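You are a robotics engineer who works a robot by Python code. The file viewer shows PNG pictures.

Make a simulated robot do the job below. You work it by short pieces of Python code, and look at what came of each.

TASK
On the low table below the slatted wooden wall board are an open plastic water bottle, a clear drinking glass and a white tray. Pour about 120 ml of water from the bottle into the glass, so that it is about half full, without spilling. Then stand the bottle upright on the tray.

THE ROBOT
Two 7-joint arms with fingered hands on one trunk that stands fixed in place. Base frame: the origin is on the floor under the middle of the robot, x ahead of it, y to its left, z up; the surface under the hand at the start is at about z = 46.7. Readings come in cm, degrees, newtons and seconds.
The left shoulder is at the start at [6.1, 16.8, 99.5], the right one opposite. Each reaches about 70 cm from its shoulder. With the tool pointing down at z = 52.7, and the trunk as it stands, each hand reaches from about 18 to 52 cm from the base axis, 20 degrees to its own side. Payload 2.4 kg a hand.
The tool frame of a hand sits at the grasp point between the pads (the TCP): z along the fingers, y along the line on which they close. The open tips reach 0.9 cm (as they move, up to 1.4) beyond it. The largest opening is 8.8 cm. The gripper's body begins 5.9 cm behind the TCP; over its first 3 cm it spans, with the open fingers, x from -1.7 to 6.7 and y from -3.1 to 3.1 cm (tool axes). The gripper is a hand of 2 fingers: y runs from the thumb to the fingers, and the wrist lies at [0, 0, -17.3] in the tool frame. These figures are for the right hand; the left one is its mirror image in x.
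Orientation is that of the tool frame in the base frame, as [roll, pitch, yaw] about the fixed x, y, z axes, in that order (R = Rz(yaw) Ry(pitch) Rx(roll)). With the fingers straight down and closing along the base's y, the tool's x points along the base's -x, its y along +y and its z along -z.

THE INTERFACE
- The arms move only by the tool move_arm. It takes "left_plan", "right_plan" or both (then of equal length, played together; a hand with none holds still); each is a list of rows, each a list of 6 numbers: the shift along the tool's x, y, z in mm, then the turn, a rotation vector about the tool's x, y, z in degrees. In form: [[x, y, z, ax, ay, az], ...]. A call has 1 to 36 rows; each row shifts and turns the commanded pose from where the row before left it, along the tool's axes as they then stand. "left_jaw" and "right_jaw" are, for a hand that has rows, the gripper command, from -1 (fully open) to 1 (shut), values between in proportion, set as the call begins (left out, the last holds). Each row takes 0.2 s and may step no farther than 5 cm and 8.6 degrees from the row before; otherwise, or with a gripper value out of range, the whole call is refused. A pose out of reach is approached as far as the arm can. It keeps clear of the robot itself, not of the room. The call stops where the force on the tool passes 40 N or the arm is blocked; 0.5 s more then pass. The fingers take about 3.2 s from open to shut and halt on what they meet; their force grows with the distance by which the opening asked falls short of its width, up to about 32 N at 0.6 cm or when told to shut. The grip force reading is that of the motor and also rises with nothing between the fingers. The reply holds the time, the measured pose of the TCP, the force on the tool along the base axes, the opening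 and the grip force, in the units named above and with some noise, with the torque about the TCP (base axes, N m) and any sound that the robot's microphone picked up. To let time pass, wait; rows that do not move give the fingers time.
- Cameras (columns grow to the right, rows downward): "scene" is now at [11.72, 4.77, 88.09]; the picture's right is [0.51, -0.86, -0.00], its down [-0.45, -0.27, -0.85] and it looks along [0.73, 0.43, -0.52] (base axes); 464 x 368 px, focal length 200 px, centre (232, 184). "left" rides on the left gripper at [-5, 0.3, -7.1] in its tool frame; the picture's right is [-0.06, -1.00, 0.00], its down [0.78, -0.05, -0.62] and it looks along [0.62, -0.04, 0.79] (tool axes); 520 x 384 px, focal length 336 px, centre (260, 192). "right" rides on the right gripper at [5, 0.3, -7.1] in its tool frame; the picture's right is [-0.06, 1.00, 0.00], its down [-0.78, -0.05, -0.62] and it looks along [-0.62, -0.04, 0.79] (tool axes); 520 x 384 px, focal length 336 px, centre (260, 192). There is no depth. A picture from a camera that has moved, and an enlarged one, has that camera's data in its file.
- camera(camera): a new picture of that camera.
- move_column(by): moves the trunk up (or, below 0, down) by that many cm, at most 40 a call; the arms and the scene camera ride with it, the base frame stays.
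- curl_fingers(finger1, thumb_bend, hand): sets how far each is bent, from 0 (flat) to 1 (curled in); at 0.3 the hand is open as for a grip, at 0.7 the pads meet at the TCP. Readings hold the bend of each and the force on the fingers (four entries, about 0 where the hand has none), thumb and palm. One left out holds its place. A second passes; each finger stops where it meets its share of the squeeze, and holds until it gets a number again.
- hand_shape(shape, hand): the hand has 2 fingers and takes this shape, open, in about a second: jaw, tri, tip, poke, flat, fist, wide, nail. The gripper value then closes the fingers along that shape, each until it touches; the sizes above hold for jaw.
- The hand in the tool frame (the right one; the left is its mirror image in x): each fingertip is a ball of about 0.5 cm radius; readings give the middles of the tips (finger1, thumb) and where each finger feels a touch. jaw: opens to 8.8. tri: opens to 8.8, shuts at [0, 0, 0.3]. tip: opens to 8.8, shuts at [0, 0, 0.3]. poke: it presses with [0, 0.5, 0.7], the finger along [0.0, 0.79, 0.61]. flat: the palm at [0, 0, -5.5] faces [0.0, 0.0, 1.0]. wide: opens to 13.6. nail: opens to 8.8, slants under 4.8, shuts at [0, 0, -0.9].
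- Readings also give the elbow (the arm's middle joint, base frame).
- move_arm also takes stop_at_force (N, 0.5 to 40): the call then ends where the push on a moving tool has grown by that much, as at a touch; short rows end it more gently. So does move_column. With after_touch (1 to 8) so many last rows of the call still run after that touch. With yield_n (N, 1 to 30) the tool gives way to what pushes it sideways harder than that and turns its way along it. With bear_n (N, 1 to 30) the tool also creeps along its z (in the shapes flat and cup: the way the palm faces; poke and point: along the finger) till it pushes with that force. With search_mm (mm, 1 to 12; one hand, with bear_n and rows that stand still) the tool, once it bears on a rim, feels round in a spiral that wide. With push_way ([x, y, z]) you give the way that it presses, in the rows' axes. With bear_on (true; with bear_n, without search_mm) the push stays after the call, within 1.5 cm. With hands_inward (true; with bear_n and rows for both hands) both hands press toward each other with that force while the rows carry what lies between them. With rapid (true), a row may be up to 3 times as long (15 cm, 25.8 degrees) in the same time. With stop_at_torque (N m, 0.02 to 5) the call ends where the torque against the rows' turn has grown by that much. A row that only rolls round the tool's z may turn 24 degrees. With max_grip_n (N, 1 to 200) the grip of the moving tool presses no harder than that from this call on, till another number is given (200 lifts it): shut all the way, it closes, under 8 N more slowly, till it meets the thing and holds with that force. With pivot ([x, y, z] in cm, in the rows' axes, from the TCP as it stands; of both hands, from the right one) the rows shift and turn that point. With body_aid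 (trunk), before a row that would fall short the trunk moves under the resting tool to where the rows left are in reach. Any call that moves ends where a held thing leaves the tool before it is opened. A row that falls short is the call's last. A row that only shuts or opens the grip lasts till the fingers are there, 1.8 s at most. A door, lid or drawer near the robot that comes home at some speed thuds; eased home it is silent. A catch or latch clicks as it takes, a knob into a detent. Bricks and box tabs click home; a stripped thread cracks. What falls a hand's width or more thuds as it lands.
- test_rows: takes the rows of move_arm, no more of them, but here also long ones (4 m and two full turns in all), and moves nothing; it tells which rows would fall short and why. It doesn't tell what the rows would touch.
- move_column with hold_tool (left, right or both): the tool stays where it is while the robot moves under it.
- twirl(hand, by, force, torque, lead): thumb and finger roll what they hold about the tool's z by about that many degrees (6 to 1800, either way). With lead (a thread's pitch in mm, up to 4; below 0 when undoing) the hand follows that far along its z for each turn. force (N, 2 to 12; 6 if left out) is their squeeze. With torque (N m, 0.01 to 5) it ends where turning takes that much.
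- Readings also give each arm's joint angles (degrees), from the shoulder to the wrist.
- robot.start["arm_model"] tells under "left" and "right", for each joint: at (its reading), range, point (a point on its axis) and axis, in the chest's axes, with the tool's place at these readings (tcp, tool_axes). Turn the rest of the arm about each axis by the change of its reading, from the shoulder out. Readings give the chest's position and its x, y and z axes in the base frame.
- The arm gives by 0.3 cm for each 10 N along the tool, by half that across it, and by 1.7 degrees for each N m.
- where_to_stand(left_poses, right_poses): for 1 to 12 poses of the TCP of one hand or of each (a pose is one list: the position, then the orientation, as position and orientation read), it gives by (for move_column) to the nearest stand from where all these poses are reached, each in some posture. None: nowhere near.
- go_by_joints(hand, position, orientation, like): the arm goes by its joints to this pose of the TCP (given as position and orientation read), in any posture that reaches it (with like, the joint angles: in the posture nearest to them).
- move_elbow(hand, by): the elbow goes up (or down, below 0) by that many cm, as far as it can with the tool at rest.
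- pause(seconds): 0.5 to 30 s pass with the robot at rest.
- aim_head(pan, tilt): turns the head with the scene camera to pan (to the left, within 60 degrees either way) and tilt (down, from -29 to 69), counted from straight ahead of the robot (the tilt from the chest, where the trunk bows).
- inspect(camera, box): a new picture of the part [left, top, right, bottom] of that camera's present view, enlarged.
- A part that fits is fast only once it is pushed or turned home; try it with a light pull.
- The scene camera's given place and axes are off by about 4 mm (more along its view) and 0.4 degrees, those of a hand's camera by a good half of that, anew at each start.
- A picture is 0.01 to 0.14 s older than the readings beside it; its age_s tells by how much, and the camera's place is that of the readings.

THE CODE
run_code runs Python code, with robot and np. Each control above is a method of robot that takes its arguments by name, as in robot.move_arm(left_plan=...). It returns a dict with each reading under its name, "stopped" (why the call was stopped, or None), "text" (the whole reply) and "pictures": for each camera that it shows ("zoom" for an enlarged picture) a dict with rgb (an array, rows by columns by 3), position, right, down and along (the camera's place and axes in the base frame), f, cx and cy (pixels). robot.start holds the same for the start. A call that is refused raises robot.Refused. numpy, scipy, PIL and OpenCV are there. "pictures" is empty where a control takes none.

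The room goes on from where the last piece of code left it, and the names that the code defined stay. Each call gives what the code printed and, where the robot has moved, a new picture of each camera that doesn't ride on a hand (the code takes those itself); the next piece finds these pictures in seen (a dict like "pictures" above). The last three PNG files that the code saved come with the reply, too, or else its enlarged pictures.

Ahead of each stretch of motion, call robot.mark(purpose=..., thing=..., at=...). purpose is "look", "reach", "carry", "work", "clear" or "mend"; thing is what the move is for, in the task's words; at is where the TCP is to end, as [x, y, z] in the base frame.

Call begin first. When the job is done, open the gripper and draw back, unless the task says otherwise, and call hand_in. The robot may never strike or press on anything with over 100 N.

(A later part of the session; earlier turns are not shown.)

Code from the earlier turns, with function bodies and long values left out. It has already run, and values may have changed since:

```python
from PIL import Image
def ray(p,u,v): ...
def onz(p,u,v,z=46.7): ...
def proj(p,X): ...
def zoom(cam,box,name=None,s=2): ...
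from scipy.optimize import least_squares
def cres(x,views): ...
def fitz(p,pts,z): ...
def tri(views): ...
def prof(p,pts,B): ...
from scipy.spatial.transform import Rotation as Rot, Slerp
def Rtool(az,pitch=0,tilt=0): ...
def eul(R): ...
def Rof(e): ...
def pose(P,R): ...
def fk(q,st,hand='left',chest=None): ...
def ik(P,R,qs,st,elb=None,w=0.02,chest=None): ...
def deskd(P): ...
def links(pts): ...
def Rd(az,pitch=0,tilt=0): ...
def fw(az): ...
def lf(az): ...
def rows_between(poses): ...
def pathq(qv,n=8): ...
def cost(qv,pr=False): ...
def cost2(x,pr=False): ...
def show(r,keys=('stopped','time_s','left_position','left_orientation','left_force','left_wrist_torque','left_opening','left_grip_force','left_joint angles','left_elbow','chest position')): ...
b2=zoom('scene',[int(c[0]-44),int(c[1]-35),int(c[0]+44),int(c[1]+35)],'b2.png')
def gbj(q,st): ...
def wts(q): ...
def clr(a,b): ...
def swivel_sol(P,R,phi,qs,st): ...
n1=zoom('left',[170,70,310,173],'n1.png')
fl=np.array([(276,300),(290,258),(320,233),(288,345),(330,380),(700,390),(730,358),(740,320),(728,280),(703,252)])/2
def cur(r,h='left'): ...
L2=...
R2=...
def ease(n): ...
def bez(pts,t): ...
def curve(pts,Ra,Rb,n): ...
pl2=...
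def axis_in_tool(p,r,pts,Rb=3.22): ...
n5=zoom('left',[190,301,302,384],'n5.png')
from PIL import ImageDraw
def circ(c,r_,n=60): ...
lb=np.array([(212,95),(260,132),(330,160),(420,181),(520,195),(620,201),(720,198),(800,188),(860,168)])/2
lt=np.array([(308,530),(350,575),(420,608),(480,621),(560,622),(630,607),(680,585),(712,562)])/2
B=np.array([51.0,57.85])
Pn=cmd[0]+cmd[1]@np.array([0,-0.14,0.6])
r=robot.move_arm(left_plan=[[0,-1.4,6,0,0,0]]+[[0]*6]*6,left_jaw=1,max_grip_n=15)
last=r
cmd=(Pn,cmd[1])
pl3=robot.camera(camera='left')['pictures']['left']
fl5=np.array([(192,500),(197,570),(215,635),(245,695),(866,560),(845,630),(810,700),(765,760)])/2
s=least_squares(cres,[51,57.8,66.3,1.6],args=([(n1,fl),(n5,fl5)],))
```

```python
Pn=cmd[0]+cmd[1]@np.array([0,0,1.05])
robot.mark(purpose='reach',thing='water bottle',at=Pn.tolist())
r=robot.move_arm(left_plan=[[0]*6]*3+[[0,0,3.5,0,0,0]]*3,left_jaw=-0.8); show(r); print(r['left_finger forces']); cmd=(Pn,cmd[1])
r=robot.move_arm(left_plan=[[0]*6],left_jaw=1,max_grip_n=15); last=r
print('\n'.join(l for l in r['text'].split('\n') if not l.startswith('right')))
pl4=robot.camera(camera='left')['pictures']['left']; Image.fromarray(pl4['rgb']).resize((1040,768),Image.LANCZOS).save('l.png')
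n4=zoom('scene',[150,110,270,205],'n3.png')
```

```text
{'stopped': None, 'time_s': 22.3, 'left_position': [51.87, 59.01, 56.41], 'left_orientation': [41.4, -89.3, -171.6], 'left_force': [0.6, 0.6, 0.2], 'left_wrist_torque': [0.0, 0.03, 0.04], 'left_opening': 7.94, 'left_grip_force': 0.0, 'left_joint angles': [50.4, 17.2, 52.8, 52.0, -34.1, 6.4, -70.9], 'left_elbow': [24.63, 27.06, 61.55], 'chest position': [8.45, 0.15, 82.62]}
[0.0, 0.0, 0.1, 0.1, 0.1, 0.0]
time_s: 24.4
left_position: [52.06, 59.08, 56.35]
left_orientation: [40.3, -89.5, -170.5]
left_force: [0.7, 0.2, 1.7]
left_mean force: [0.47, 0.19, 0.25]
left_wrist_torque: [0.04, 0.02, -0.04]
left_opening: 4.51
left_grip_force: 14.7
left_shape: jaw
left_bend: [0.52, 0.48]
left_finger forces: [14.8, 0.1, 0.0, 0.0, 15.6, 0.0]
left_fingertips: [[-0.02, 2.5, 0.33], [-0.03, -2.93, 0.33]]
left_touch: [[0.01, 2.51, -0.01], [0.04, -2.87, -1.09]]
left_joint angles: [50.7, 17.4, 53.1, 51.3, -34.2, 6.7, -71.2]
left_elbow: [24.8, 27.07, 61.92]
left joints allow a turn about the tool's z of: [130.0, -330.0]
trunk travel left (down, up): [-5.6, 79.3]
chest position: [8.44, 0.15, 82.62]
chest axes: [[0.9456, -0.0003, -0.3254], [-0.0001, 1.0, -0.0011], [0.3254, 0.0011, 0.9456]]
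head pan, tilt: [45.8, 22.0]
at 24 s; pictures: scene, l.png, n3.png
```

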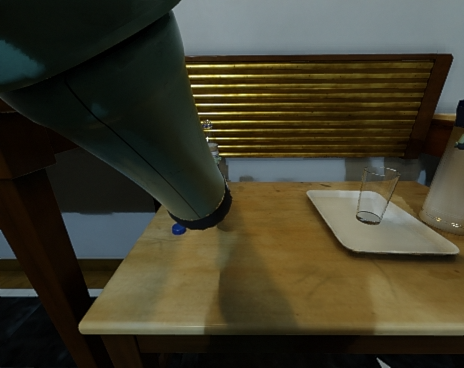

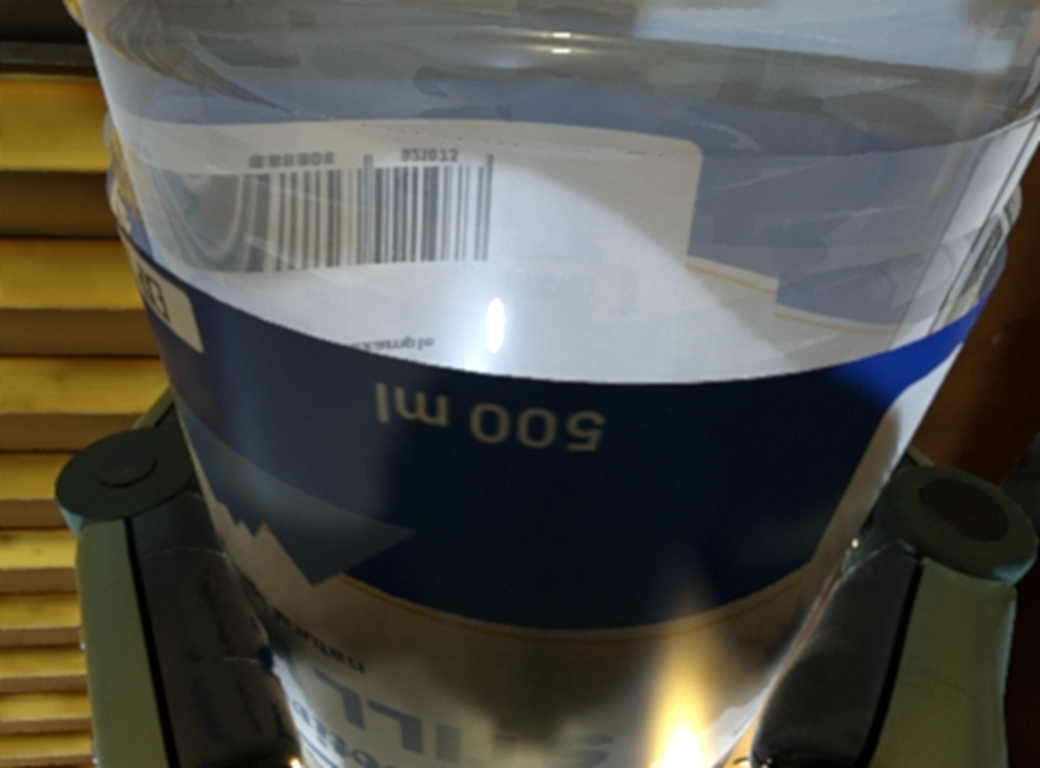

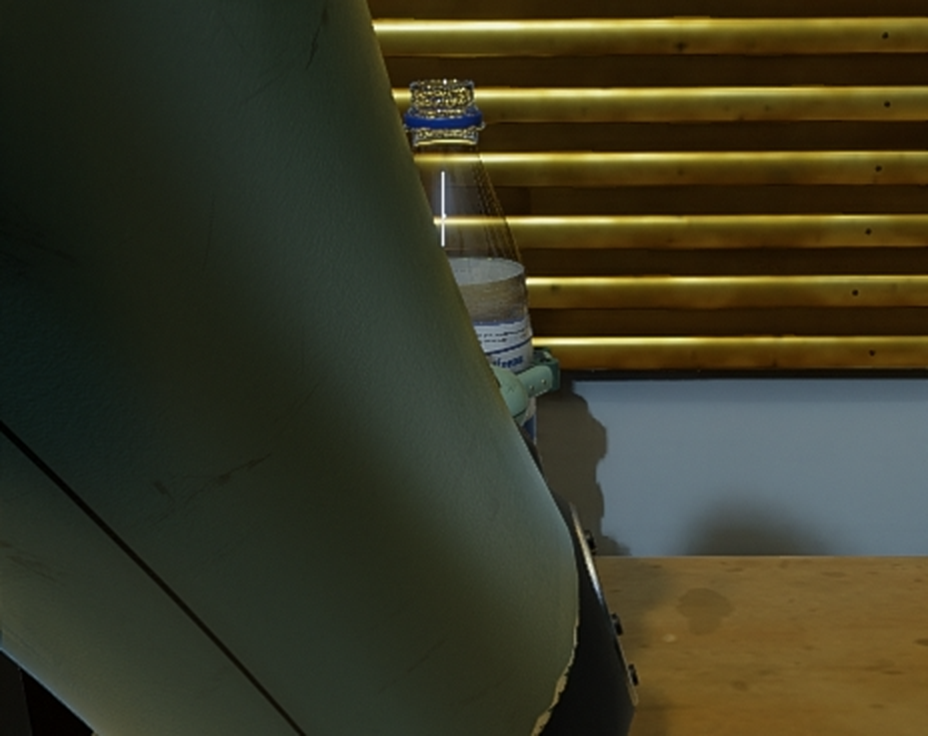

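```python
print(axis_in_tool(pl4,last,[(128,260),(150,330),(172,395),(985,305),(945,380),(910,440)],3.25))
grasp=last
BH=21.1
hz=np.array([0,0.3,1,12.5,13.5,15.2,16.9,18.7,BH]); ri=np.array([2.5,2.9,3.13,3.15,3.03,2.6,1.95,1.15,1.08])
gx=np.arange(-3.2,3.2,0.08)+.04; gh=np.arange(0.15,BH,0.05)+.025
GX,GH=np.meshgrid(gx,gh); W_=2*np.sqrt(np.maximum(np.interp(GH,hz,ri)**2-GX**2,0))*0.08*0.05
def Vcap(t,head=0):
    c,s_=np.cos(np.radians(t)),np.sin(np.radians(t)); return W_[(GH*c-GX*s_)<(BH*c-1.08*s_+head)].sum()
print('total',W_.sum(),'now',W_[GH<13.6].sum())
for t in range(56,90,2): print(t,round(Vcap(t)),round(Vcap(t,.3)),round(Vcap(t,.6)))
G=np.array([63.2,13.3]); ZR=59.0
ho=np.array([0,0.5,12.5,13.5,15.2,16.9,18.7,19.4,19.45,20,20.05,BH]); ro=np.array([2.9,3.25,3.25,3.1,2.65,2.0,1.32,1.32,1.67,1.6,1.38,1.3])
hh=np.linspace(0,BH,430); rr=np.interp(hh,ho,ro)
def gap(t,s,h):
    # s: lip offset past the glass centre, h: lip height over the rim
    c,s_=np.cos(np.radians(t)),np.sin(np.radians(t))
    X=s+(hh-BH)*s_+(rr-1.15)*c; Z=h+(hh-BH)*c-(rr-1.15)*s_
    gz=np.linspace(0,-12,50); gxx=-(3.32+gz*0.07)
    d=np.hypot(X[:,None]-gxx,Z[:,None]-gz).min()
    return round(float(d),2), round(float(Z.min()+ZR),1)
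for t,s_,h in((40,-2.5,4.5),(50,-1.8,3.8),(60,-1.2,3.0),(65,-1,2.7),(70,-1,2.4),(75,-1,2.1),(80,-1,1.9),(85,-1,1.7)): print(t,gap(t,s_,h))
```

```text
(array([-0.25, -1.76, -0.  , -0.  ]), array([-0.26, -1.79, -0.  , -0.02]))
total 503.4678198023109 now 412.64393285581014
56 496 499 501
58 495 498 500
60 493 497 500
62 490 496 499
64 486 493 498
66 480 489 496
68 473 483 492
70 464 476 487
72 453 467 479
74 438 455 470
76 419 439 456
78 392 416 438
80 356 385 412
82 315 346 376
84 270 303 335
86 225 257 290
88 179 211 244
40 (1.4, 46.2)
50 (1.22, 47.9)
60 (0.95, 49.9)
65 (0.92, 51.1)
70 (1.0, 52.4)
75 (1.04, 53.7)
80 (1.14, 55.3)
85 (1.22, 56.8)
at 24 s; pictures: none, as the robot has not moved
```

```python
LIP=np.array([11.35,0.9,-1.8]); AZP=18
def pourpose(t,s,h,az=None,dz=0):
    az=AZP if az is None else az
    R=Rd(az,0,t); lip=np.r_[G,ZR+h]-s*lf(az)+dz*fw(az); return lip-R@LIP,R
def gap3(P,R):
    base=P+R@np.array([LIP[0]-BH,LIP[1]-1.15,LIP[2]]); a=R[:,0]
    pts=np.concatenate([circ([*G,ZR-k],3.32-0.07*k) for k in range(0,12)])
    h=(pts-base)@a; rad=np.linalg.norm(pts-base-h[:,None]*a,axis=1)
    return np.hypot(h[:,None]-hh,rad[:,None]-rr).min(), base[2]-3.25*np.sqrt(max(1-a[2]**2,0))
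def sm(x): x=np.clip(x,0,1); return x*x*(3-2*x)
Pe,Re=pourpose(64,-1.2,4.2); print(Pe)
N=28; ctrl=[cmd[0],cmd[0]+[0,-0.5,7],np.array([57,40,61.5]),Pe]
PS=[cmd]+[(bez(ctrl,sm(i/26)),Rd(50+(AZP-50)*sm((i-3)/22),0,64*sm((i-10)/18))) for i in range(1,N+1)]
q=np.array(last['left_joint angles'])
for P,R in PS[::2]:
    q,e=ik(P,R,q,last); print(P,np.round(gap3(P,R),1),q.round(),fk(q,last)[0][3].round())
rows=rows_between(PS)
ext=rows_between([PS[-1],pourpose(76,-1,2.2),pourpose(86,-1,1.8),PS[-1],(np.array([58,23,60]),Rd(12)),(np.array([56.8,12.5,56.6]),Rd(5))])
print(robot.test_rows(left_plan=rows+ext)['text'])
```

```text
[61.27 25.07 59.03]
[51.83 58.96 56.5 ] [39.7 46.8] [ 51.  17.  54.  51. -35.   6. -72.] [25. 27. 62.]
[51.83 58.92 56.85] [39.6 47.1] [ 51.  17.  53.  52. -34.   5. -72.] [25. 27. 62.]
[51.89 58.65 57.73] [39.4 48. ] [ 50.  17.  50.  56. -33.   2. -70.] [24. 27. 61.]
[52.09 57.83 58.87] [38.5 49.1] [ 46.  17.  45.  61. -30.  -2. -68.] [23. 27. 61.]
[52.55 56.13 59.96] [36.9 50.2] [ 42.  18.  39.  68. -26.  -7. -66.] [22. 27. 60.]
[53.3  53.37 60.8 ] [34.1 51. ] [ 39.  17.  34.  74. -23. -11. -66.] [21. 26. 59.]
[54.34 49.61 61.24] [30.4 51.4] [ 36.  16.  30.  81. -21. -15. -67.] [20. 26. 58.]
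[55.6  45.1  61.29] [25.8 51.2] [ 33.  14.  25.  86. -23. -17. -69.] [19. 24. 58.]
[56.96 40.23 61.02] [20.6 50.8] [ 32.  12.  19.  89. -28. -18. -74.] [19. 23. 57.]
[58.31 35.48 60.53] [15.3 50.5] [ 32.   9.  13.  90. -34. -19. -79.] [19. 22. 57.]
[59.5  31.27 59.99] [10.3 50.4] [ 32.   8.   8.  89. -40. -19. -83.] [19. 21. 57.]
[60.44 27.97 59.5 ] [ 6.3 50.7] [ 33.   6.   4.  88. -46. -20. -88.] [19. 20. 57.]
[61.05 25.83 59.16] [ 3.5 51.2] [ 34.   6.   1.  86. -51. -20. -92.] [20. 20. 57.]
[61.27 25.07 59.03] [ 2.2 51.8] [ 34.   6.  -1.  86. -54. -21. -94.] [20. 20. 57.]
[61.27 25.07 59.03] [ 2.  52.1] [ 34.   6.  -1.  86. -54. -22. -95.] [20. 20. 57.]
every row is in reach
left fingertips at the last pose, as now bent (base frame): [[57.3, 10.1, 56.5], [56.8, 15.4, 56.5]]
at 24 s; pictures: scene
```

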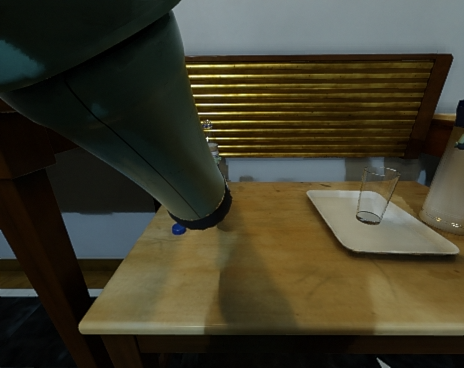

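```python
Pe,Re=pourpose(62,-1.2,5.2)
ctrl=[cmd[0],cmd[0]+[0,-0.5,7],np.array([57,40,61.5]),Pe]
PS=[cmd]+[(bez(ctrl,sm(i/26)),Rd(50+(AZP-50)*sm((i-3)/22),0,62*sm((i-10)/18))) for i in range(1,N+1)]
robot.mark(purpose='carry',thing='water bottle',at=Pe.tolist())
r=robot.move_arm(left_plan=rows_between(PS)); last=r; cmd=PS[-1]
print('\n'.join(l for l in r['text'].split('\n') if not l.startswith('right')))
robot.mark(purpose='look',thing='drinking glass',at=Pe.tolist())
r=robot.aim_head(pan=15,tilt=16); show(r); last=r
def state(r):
    P,R=cur(r); lip=P+R@LIP
    return dict(t=r['time_s'],tilt=round(float(np.degrees(np.arccos(R[2,0]))),2),s=round(float(-(lip-np.r_[G,0])@lf(AZP)),2),d=round(float((lip-np.r_[G,0])@fw(AZP)),2),h=round(float(lip[2]-ZR),2))
print(state(r))
p3=robot.camera(camera='scene')['pictures']['scene']; c=proj(p3,[61,21,58]); print(c)
w1=zoom('scene',[int(c[0]-63),int(c[1]-50),int(c[0]+63),int(c[1]+50)],'w1.png')
pr2=robot.camera(camera='right')['pictures']['right']; Image.fromarray(pr2['rgb']).resize((1040,768),Image.LANCZOS).save('r.png')
pl5=robot.camera(camera='left')['pictures']['left']; Image.fromarray(pl5['rgb']).resize((1040,768),Image.LANCZOS).save('l.png')
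```

```text
time_s: 30.3
left_position: [61.38, 25.02, 59.69]
left_orientation: [-89.7, -28.1, -72.2]
left_force: [0.1, -0.4, -4.8]
left_wrist_torque: [-0.05, -0.09, 0.01]
left_opening: 4.3
left_grip_force: 14.7
left_shape: jaw
left_bend: [0.52, 0.48]
left_finger forces: [17.0, 0.1, 0.0, 0.0, 13.9, 0.1]
left_fingertips: [[-0.02, 2.5, 0.33], [-0.03, -2.93, 0.33]]
left_touch: [[0.05, 2.44, -0.06], [0.01, -2.88, -1.14]]
left_joint angles: [33.9, 8.4, -3.5, 88.1, -52.2, -24.2, -92.8]
left_elbow: [19.36, 20.53, 57.12]
left joints allow a turn about the tool's z of: [160.0, -360.0]
trunk travel left (down, up): [-5.6, 79.3]
chest position: [8.54, 0.07, 82.62]
chest axes: [[0.9454, -0.0002, -0.326], [0.0, 1.0, -0.0006], [0.326, 0.0006, 0.9454]]
head pan, tilt: [45.8, 22.0]
{'stopped': None, 'time_s': 31.7, 'left_position': [61.38, 25.03, 59.68], 'left_orientation': [-89.7, -28.1, -72.2], 'left_force': [-0.1, 0.2, -3.7], 'left_wrist_torque': [-0.08, -0.08, 0.02], 'left_opening': 4.3, 'left_grip_force': 14.8, 'left_joint angles': [33.9, 8.4, -3.5, 88.1, -52.1, -24.2, -92.8], 'left_elbow': [19.36, 20.53, 57.12], 'chest position': [8.54, 0.07, 82.62]}
{'t': 31.7, 'tilt': 61.9, 's': -1.28, 'd': 0.06, 'h': 5.22}
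[209.91 159.44]
at 32 s; pictures: scene, w1.png, r.png, l.png
```

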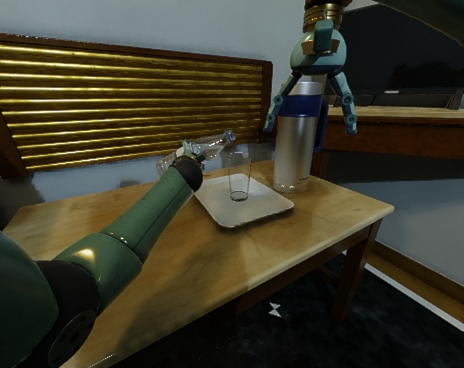

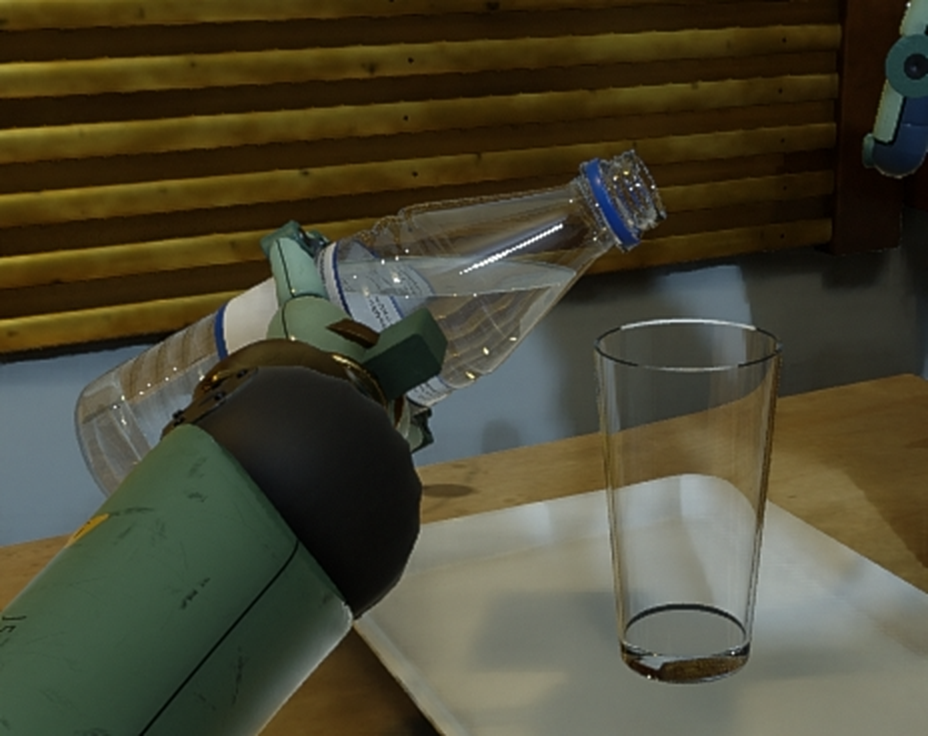

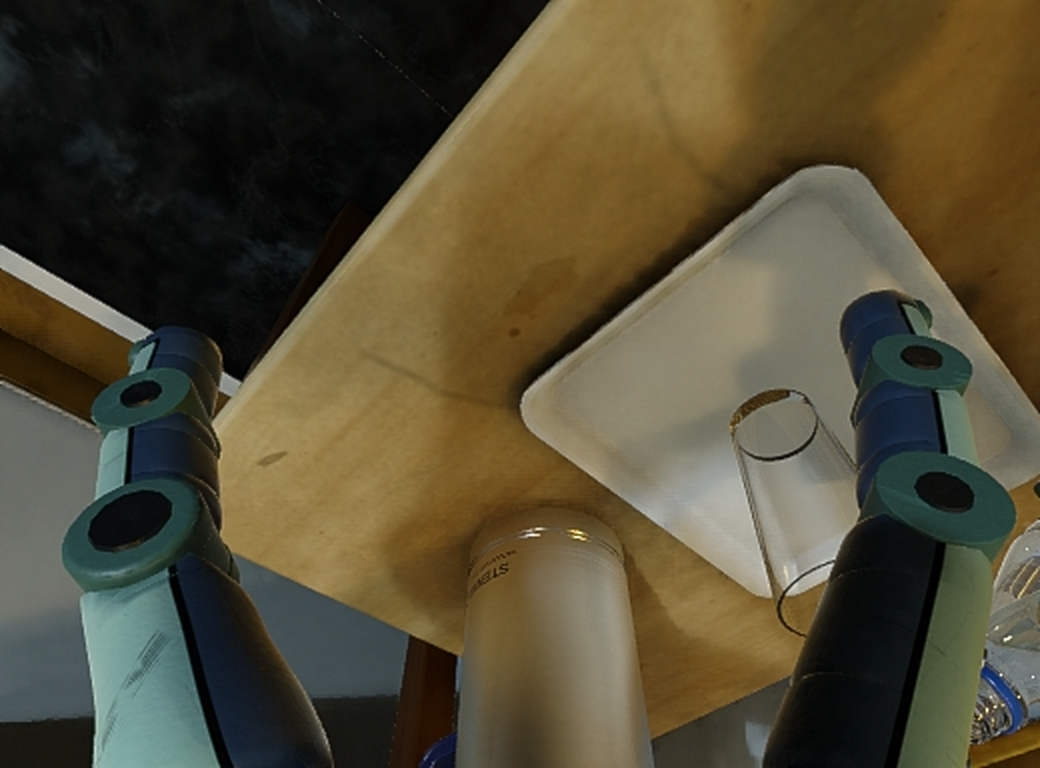

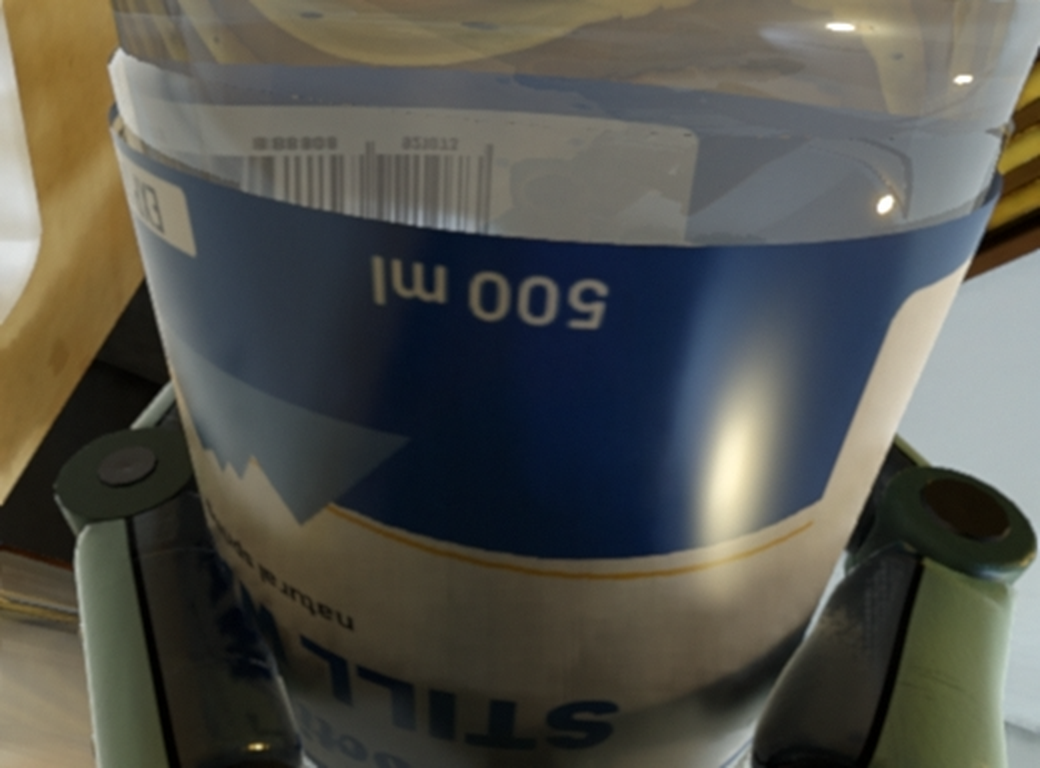

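```python
print(axis_in_tool(pl5,last,[(113,130),(140,265),(172,385),(1000,200),(955,310),(897,432)],3.25))
m1=zoom('right',[436,318,520,380],'m1.png')
c=proj(p3,[62.5,15,62]); m2=zoom('scene',[int(c[0]-30),int(c[1]-24),int(c[0]+30),int(c[1]+24)],'m2.png')
P,R=cur(last); ring=P+R@np.array([11.35-1.3,-0.25,-1.8])
print(ring,proj(m1,ring)*2,proj(m2,ring)*2,proj(m2,P+R@LIP)*2)
```

```text
(array([ 0.08, -1.42,  0.  , -0.  ]), array([ 0.09, -1.73,  0.01, -0.12]))
[62.34 16.15 64.63] [778.68 498.13] [404.78 205.9 ] [509.26 230.23]
at 32 s; pictures: m1.png, m2.png
```

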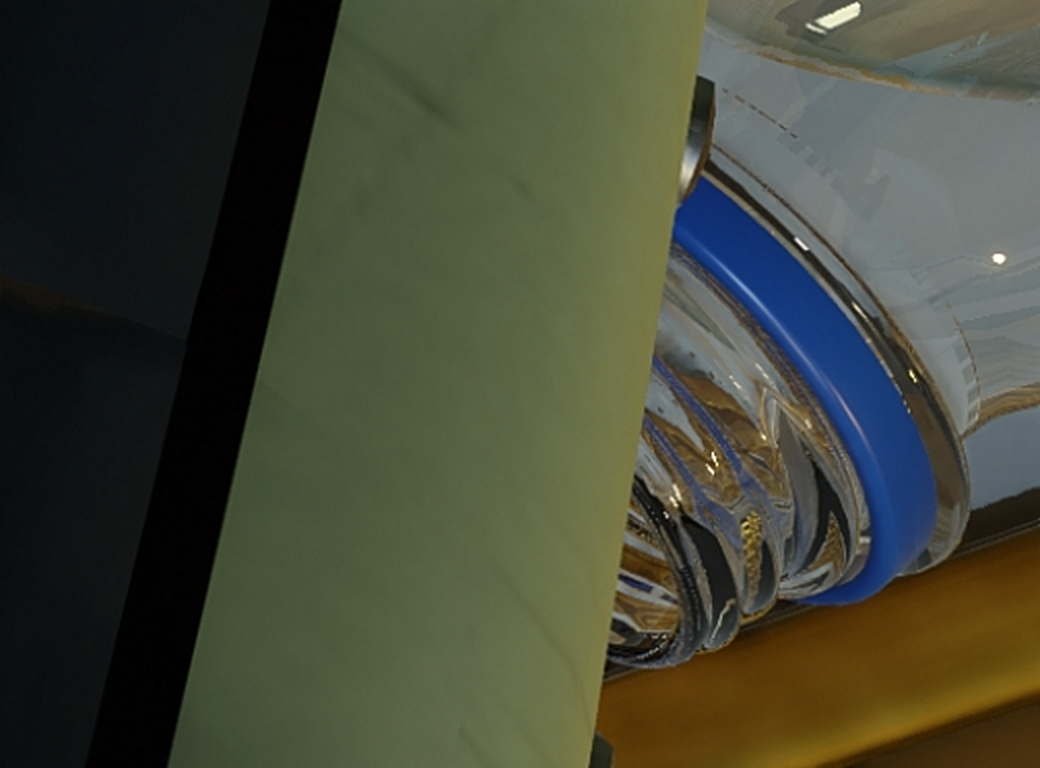

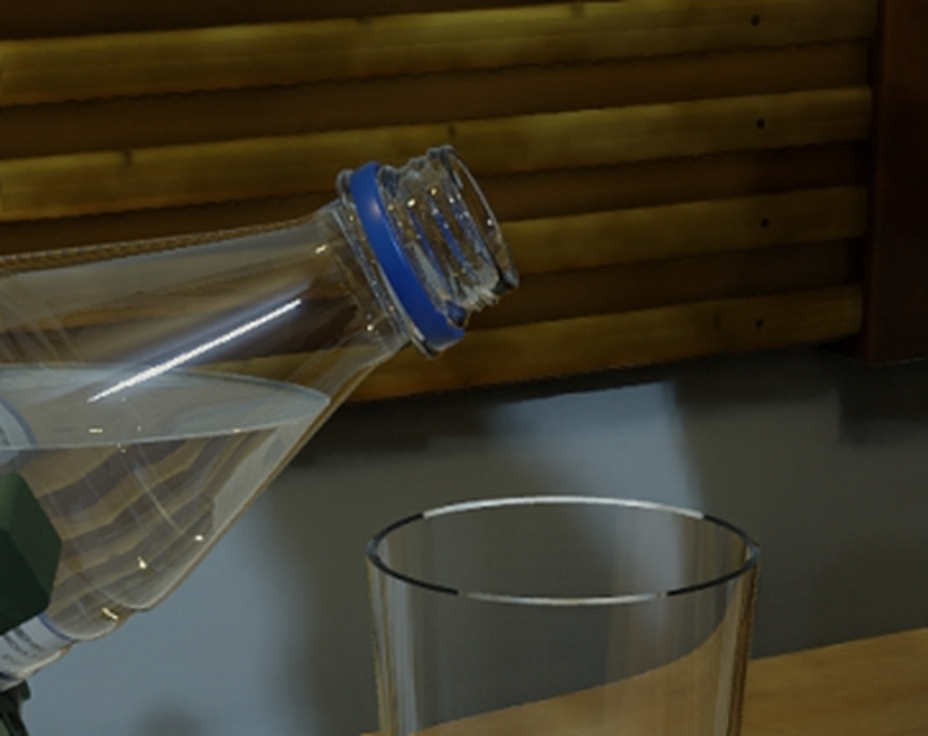

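```python
def circ3(c,a,r_,n=720):
    a=a/np.linalg.norm(a); u=np.cross(a,[1,0.01,0]);u/=np.linalg.norm(u);v=np.cross(a,u);t=np.linspace(0,2*np.pi,n)
    return c+r_*(np.cos(t)[:,None]*u+np.sin(t)[:,None]*v)
def raydist(p,pts,C):
    out=[]
    for u,v in pts:
        o,d=ray(p,u/2,v/2); out.append(np.linalg.norm(np.cross(C-o,d),axis=1).min())
    return out
def sil(p,pts,c,a,Rb):
    out=[]
    for u,v in pts:
        o,d=ray(p,u/2,v/2); n=np.cross(d,a); out.append(abs((o-c)@n)/np.linalg.norm(n)-Rb)
    return out
P,R=cur(last)
def f(x):
    c=P+R@x[:3]; a=R@np.array([1,x[3],x[4]]); a/=np.linalg.norm(a); C=circ3(c,a,1.66,3000)
    return raydist(m1,[(712,146),(790,212),(860,285),(925,370),(962,450),(970,510),(945,560)],C)+raydist(m2,[(342,172),(431,358),(338,195),(350,235),(373,282),(405,335)],C)+raydist(m2,[(482,216)],(c+a*x[5])[None])+sil(pl5,[(113,130),(140,265),(172,385),(1000,200),(955,310),(897,432)],c,a,3.25)
s=least_squares(f,[9.6,0.1,-2.9,0.02,-0.12,1.7],diff_step=1e-3); print(s.x,np.round(s.fun,2))
a_t=np.array([1,s.x[3],s.x[4]]);a_t/=np.linalg.norm(a_t); mouth_t=s.x[:3]+a_t*s.x[5]; print(a_t*100,mouth_t,P+R@mouth_t,np.degrees(np.arccos((R@a_t)[2])))
rim4=np.array([(372,550),(425,514),(560,498),(700,514),(756,550),(665,595),(560,601),(460,595),(400,578)])/2
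for z in (58.9,59,59.1): print(z,fitz(m2,rim4,z))
g5=zoom('right',[300,185,490,325],'g5.png')
c=proj(p3,[*G,53]); GB=[int(c[0]-39),int(c[1]-36),int(c[0]+39),int(c[1]+26)]; g6=zoom('scene',GB,'g6.png')
```

```text
[ 9.23  0.58 -1.62  0.04 -0.02  1.83] [ 0.04  0.02  0.    0.04  0.11  0.18  0.09  0.12  0.07  0.06  0.12  0.09
  0.02  0.14 -0.02  0.02  0.01 -0.07  0.02  0.08]
[99.89  4.18 -1.92] [11.06  0.66 -1.66] [62.88 14.94 64.3 ] 64.30632111150062
58.9 (array([63.33, 13.68,  3.28]), np.float64(0.04828110537959474))
59 (array([62.97, 13.59,  3.26]), np.float64(0.04793149563752648))
59.1 (array([62.61, 13.51,  3.24]), np.float64(0.04758188589545988))
at 32 s; pictures: g5.png, g6.png
```

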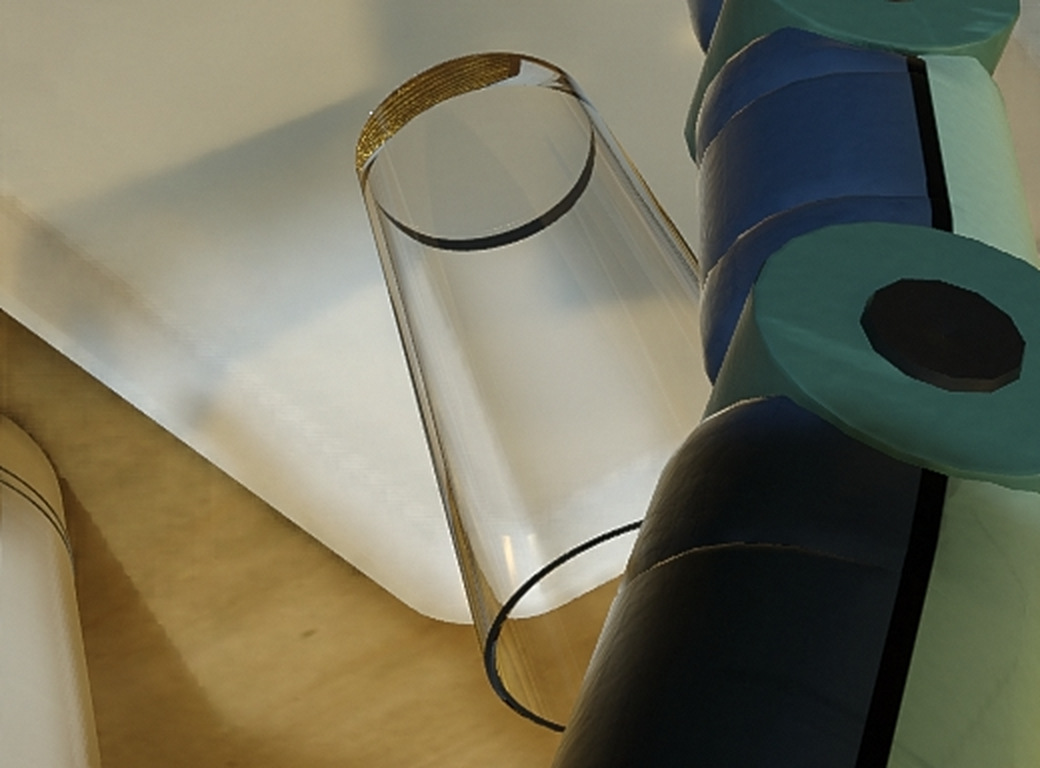

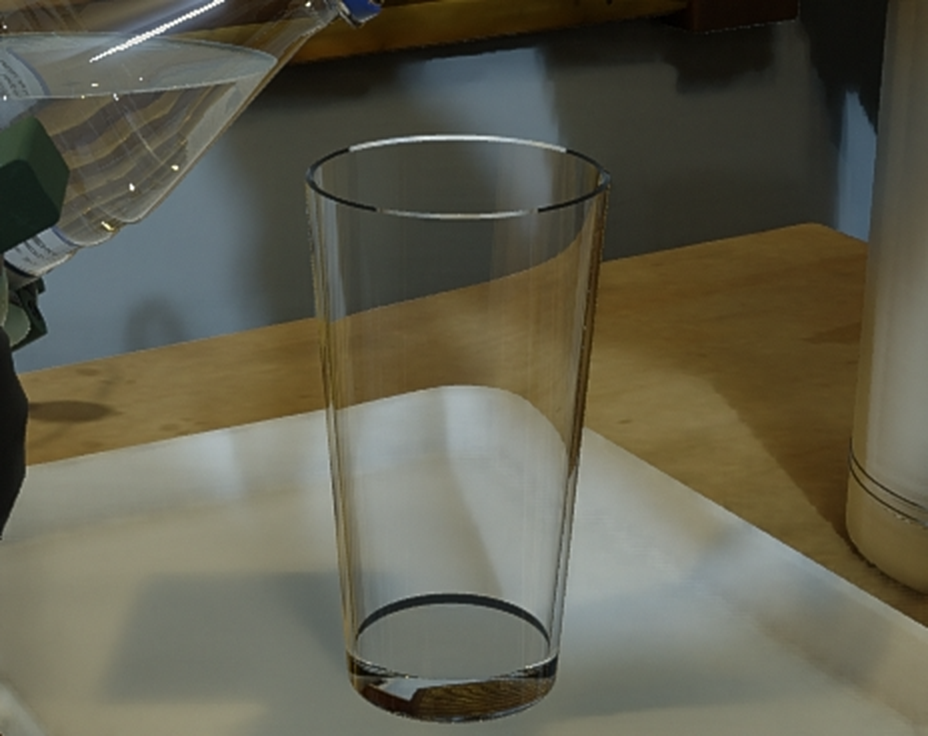

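```python
G=np.array([63.2,13.35])
def rotcam(p,w):
    Rw=Rot.from_rotvec(np.array(p['right'])*w[0]+np.array(p['down'])*w[1]).as_matrix(); q=dict(p)
    for k in('right','down','along'): q[k]=Rw@np.array(p[k])
    return q
rim5=np.array([(640,524),(580,548),(525,587),(497,627),(489,662),(505,698),(535,719),(563,728)])/2
bot5=np.array([(356,160),(370,115),(420,72),(500,52),(550,63)])/2
ws=least_squares(lambda w:cres(np.array([*G,ZR,3.25]),[(rotcam(m2,w),rim4)]),[0,0],x_scale=.01); print(np.degrees(ws.x),ws.fun)
wr=least_squares(lambda w:cres(np.array([*G,ZR,3.25]),[(rotcam(g5,w),rim5)]),[0,0],x_scale=.01); print(np.degrees(wr.x),wr.fun, fitz(rotcam(g5,wr.x),bot5,46.95))
m1c=rotcam(m1,wr.x); m2c=rotcam(m2,ws.x)
def f(x):
    c=P+R@x[:3]; a=R@np.array([1,x[3],x[4]]); a/=np.linalg.norm(a); C=circ3(c,a,1.66,3000)
    return raydist(m1c,[(712,146),(790,212),(860,285),(925,370),(962,450),(970,510),(945,560)],C)+raydist(m2c,[(342,172),(431,358),(338,195),(350,235),(373,282),(405,335)],C)+list((proj(m2c,c+a*x[5])*2-[482,216])/60)+sil(pl5,[(113,130),(140,265),(172,385),(1000,200),(955,310),(897,432)],c,a,3.25)
for z0 in (-3.3,-2.8,-2.2):
    s=least_squares(f,[9.3,0.4,z0,0.03,-0.12,1.7],diff_step=1e-3); print(s.x,s.cost,np.round(s.fun,2))
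Xm,rs=tri([(m2c,(387/2,265/2)),(m1c,(735/2,352/2))]); print(R.T@(Xm-P),rs)
```

```text
[0.04 0.32] [-0.03 -0.04  0.07  0.07 -0.01  0.   -0.03  0.12  0.07]
[-0.02  0.1 ] [-0.03  0.    0.01 -0.01  0.02  0.03  0.   -0.05] (array([63.2 , 13.25,  2.43]), np.float64(0.00332829119415818))
[ 9.56  0.49 -2.3   0.03 -0.07  1.79] 0.01503594903786376 [ 0.01  0.    0.    0.01  0.04  0.07  0.05  0.03  0.03  0.03  0.07  0.04
  0.02  0.04  0.07 -0.01  0.02 -0.01 -0.04  0.02  0.05]
[ 9.56  0.49 -2.29  0.03 -0.07  1.79] 0.015038780683526445 [ 0.01  0.    0.    0.01  0.04  0.07  0.05  0.04  0.03  0.03  0.07  0.04
  0.02  0.04  0.07 -0.01  0.02 -0.01 -0.04  0.02  0.05]
[ 9.56  0.49 -2.29  0.03 -0.07  1.79] 0.015040313324667121 [ 0.01  0.    0.    0.01  0.04  0.07  0.05  0.04  0.03  0.03  0.07  0.03
  0.02  0.04  0.07 -0.01  0.02 -0.01 -0.04  0.02  0.05]
[ 9.61  0.38 -2.12] [np.float64(0.1029943295411742), np.float64(0.10299432954115005)]
at 32 s; pictures: none, as the robot has not moved
```

```python
LIP=np.array([11.3,1.7,-2.6]); DT=1.9
print(state(last))
def onplane(p,u,v,X0,n): o,d=ray(p,u,v); return o+d*((X0-o)@n)/(d@n)
lipw=P+R@LIP
wt=onplane(m2c,330/2,398/2,lipw,fw(AZP)); lp=onplane(m2c,512/2,274/2,lipw,fw(AZP)); print(wt,lp,lipw)
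V0=Vcap(63.8,wt[2]-lp[2]); print('V0',V0)
def hs(t): return float(np.interp(t,[63.8,70,75,80,85],[4.5,3.0,2.3,2.0,1.8]))
def ss(t): return float(np.interp(t,[63.8,74],[-1.6,-0.8]))
def ds(t): return float(np.interp(t,[63.8,73],[-0.8,0]))
def PP(t): return pourpose(t-DT,ss(t),hs(t),dz=ds(t))
print(cmd[0],PP(63.9)[0])
def tiltto(ts):
    global cmd,last
    PS=[cmd]+[PP(t) for t in ts]
    robot.mark(purpose='work',thing='pour water from the bottle into the glass',at=PS[-1][0].tolist())
    r=robot.move_arm(left_plan=rows_between(PS)); cmd=PS[-1]; last=r; print(r['stopped'],state(r),r['left_force'],[l for l in r['text'].split('\n') if 'sound' in l or 'hear' in l]); return r
GB=[int(c[0]-44),int(c[1]-44),int(c[0]+44),int(c[1]+26)]
if 385<V0<435:
    tiltto([65,67,69.3,71.5,73.5,75,76.2,77.2,78,78.7,79.3,79.8])
    w2=zoom('scene',GB,'w2.png')
```

```text
{'t': 31.7, 'tilt': 61.9, 's': -0.9, 'd': -0.75, 'h': 4.49}
[61.28 16.83 61.74] [62.19 14.04 63.71] [62.21 13.98 63.49]
V0 411.98350585425453
[61.31 24.93 59.67] [61.1  25.67 59.67]
None {'t': 34.3, 'tilt': 77.8, 's': -0.61, 'd': -0.07, 'h': 2.15} [-0.6, -0.9, -4.2] []
at 34 s; pictures: scene, w2.png
```

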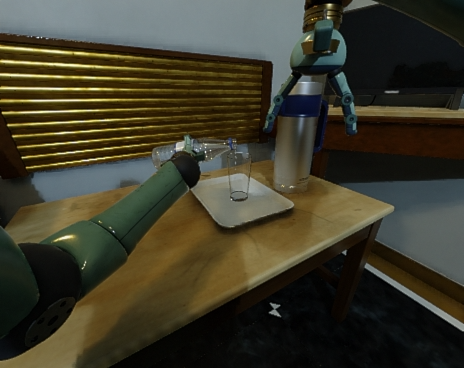

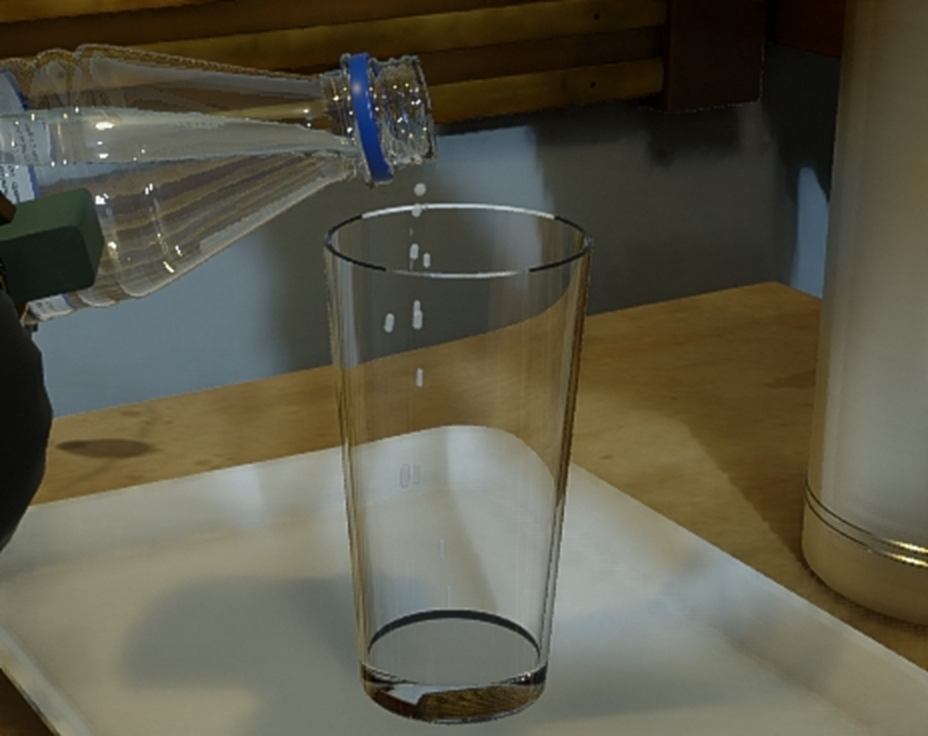

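```python
tiltto([80.5,81.2,81.8,82.3,82.7,83.0,83.2,83.4,83.5,83.5])
w3=zoom('scene',GB,'w2.png')
g7=zoom('right',[300,185,520,347],'g5.png')
```

```text
None {'t': 36.3, 'tilt': 81.4, 's': -0.74, 'd': -0.05, 'h': 1.88} [-0.1, -0.2, -4.0] []
at 37 s; pictures: scene, w2.png, g5.png
```

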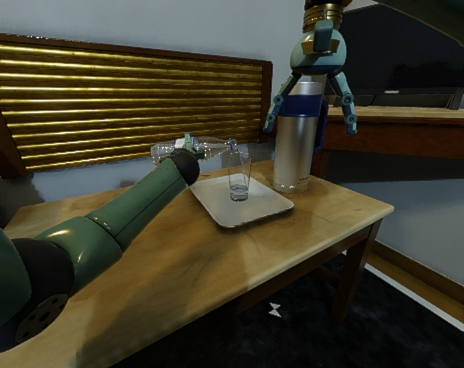

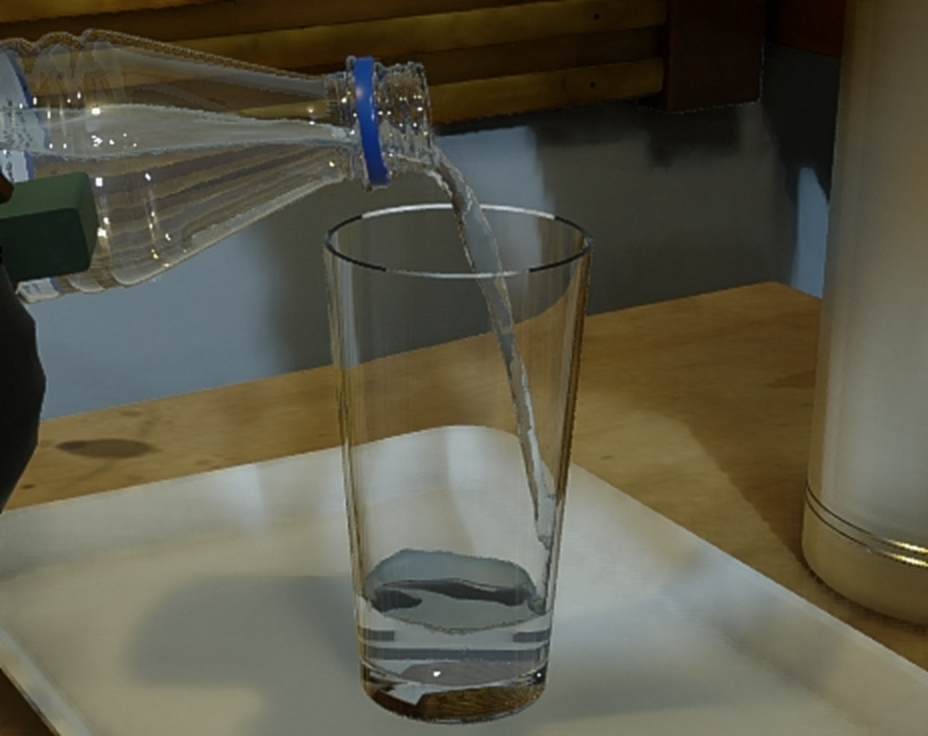

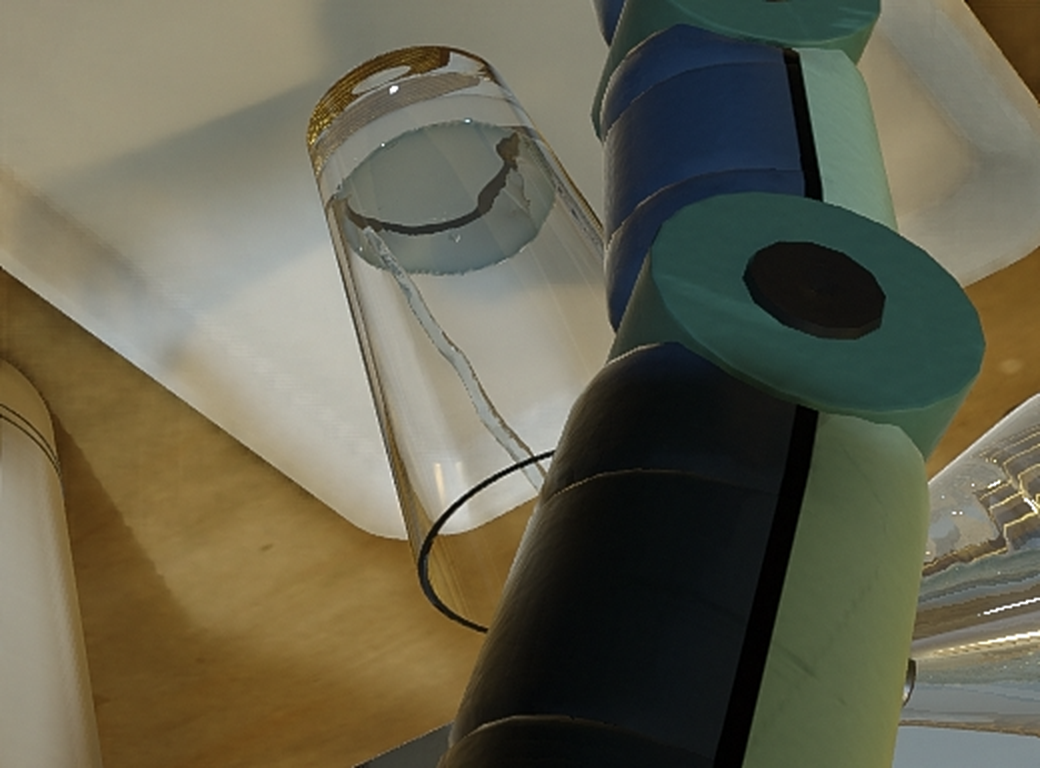

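```python
tiltto([83.65,83.8,83.95,84.1,84.25,84.4,84.5,84.6])
w4=robot.inspect(camera='scene',box=GB); print(w4.get('time_s')); w4=w4['pictures']['zoom']
ZB=47.85
def rin(z): return 2.28+0.079*(z-ZB)
def vol(z): h=z-ZB; return np.pi*(5.2*h+0.18*h*h+0.00208*h**3)
def lvl(v): zs=np.linspace(ZB,59,200); return np.interp(v,vol(zs),zs)
def gauge(p,name):
    im=Image.fromarray(p['rgb']).resize((928,736),Image.BICUBIC); d=ImageDraw.Draw(im); pc=rotcam(p,ws.x)
    for v in (0,40,60,80,100,120,140):
        z=lvl(v); uv=proj(pc,circ([*G,z],rin(z)))*2; y=uv[:,1].max(); x=uv[:,0].max()
        d.line([(x+15,y),(x+50,y)],fill=(255,0,0)); d.text((x+55,y-5),'%d  y=%d'%(v,y),fill=(255,0,0))
    im.save(name,compress_level=1)
gauge(w4,'w2.png')
```

```text
None {'t': 38.2, 'tilt': 82.6, 's': -0.97, 'd': -0.05, 'h': 1.78} [0.5, -0.6, -4.1] []
None
at 38 s; pictures: scene, w2.png
```

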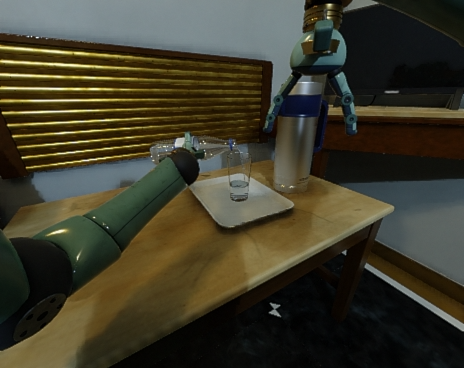

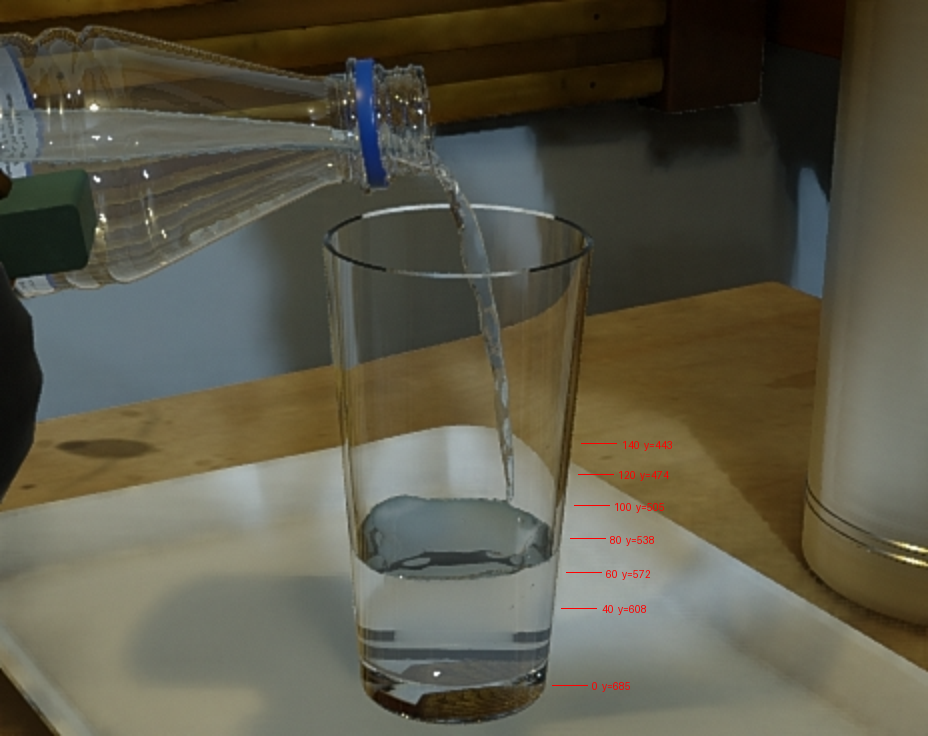

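```python
tiltto(np.linspace(84.6,86.3,13)[1:])
w5=robot.inspect(camera='scene',box=GB)['pictures']['zoom']; gauge(w5,'w2.png')
```

```text
None {'t': 40.8, 'tilt': 84.3, 's': -0.89, 'd': -0.08, 'h': 1.8} [0.0, -0.2, -3.9] []
at 41 s; pictures: scene, w2.png
```

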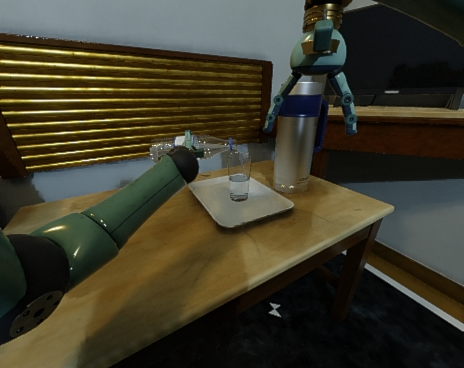

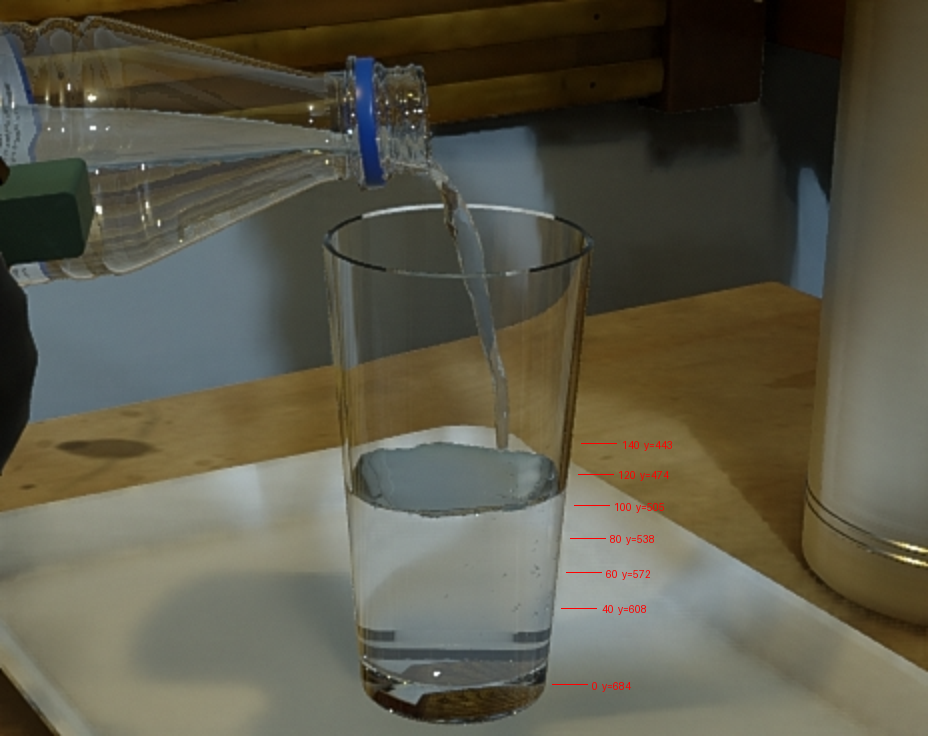

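```python
tiltto([86.4,86.5,86.6,86.7,86.7,85.2,82.5,79.5,76.5,74.5,73.5])
w6=robot.inspect(camera='scene',box=GB)['pictures']['zoom']; gauge(w6,'w2.png')
pl6=robot.camera(camera='left')['pictures']['left']; Image.fromarray(pl6['rgb']).resize((1040,768),Image.LANCZOS).save('l.png')
w7=zoom('scene',[140,115,300,241],'w7.png')
```

```text
None {'t': 43.4, 'tilt': 71.3, 's': -0.85, 'd': -0.0, 'h': 2.57} [0.4, -0.3, -2.9] []
at 44 s; pictures: scene, w2.png, l.png, w7.png
```

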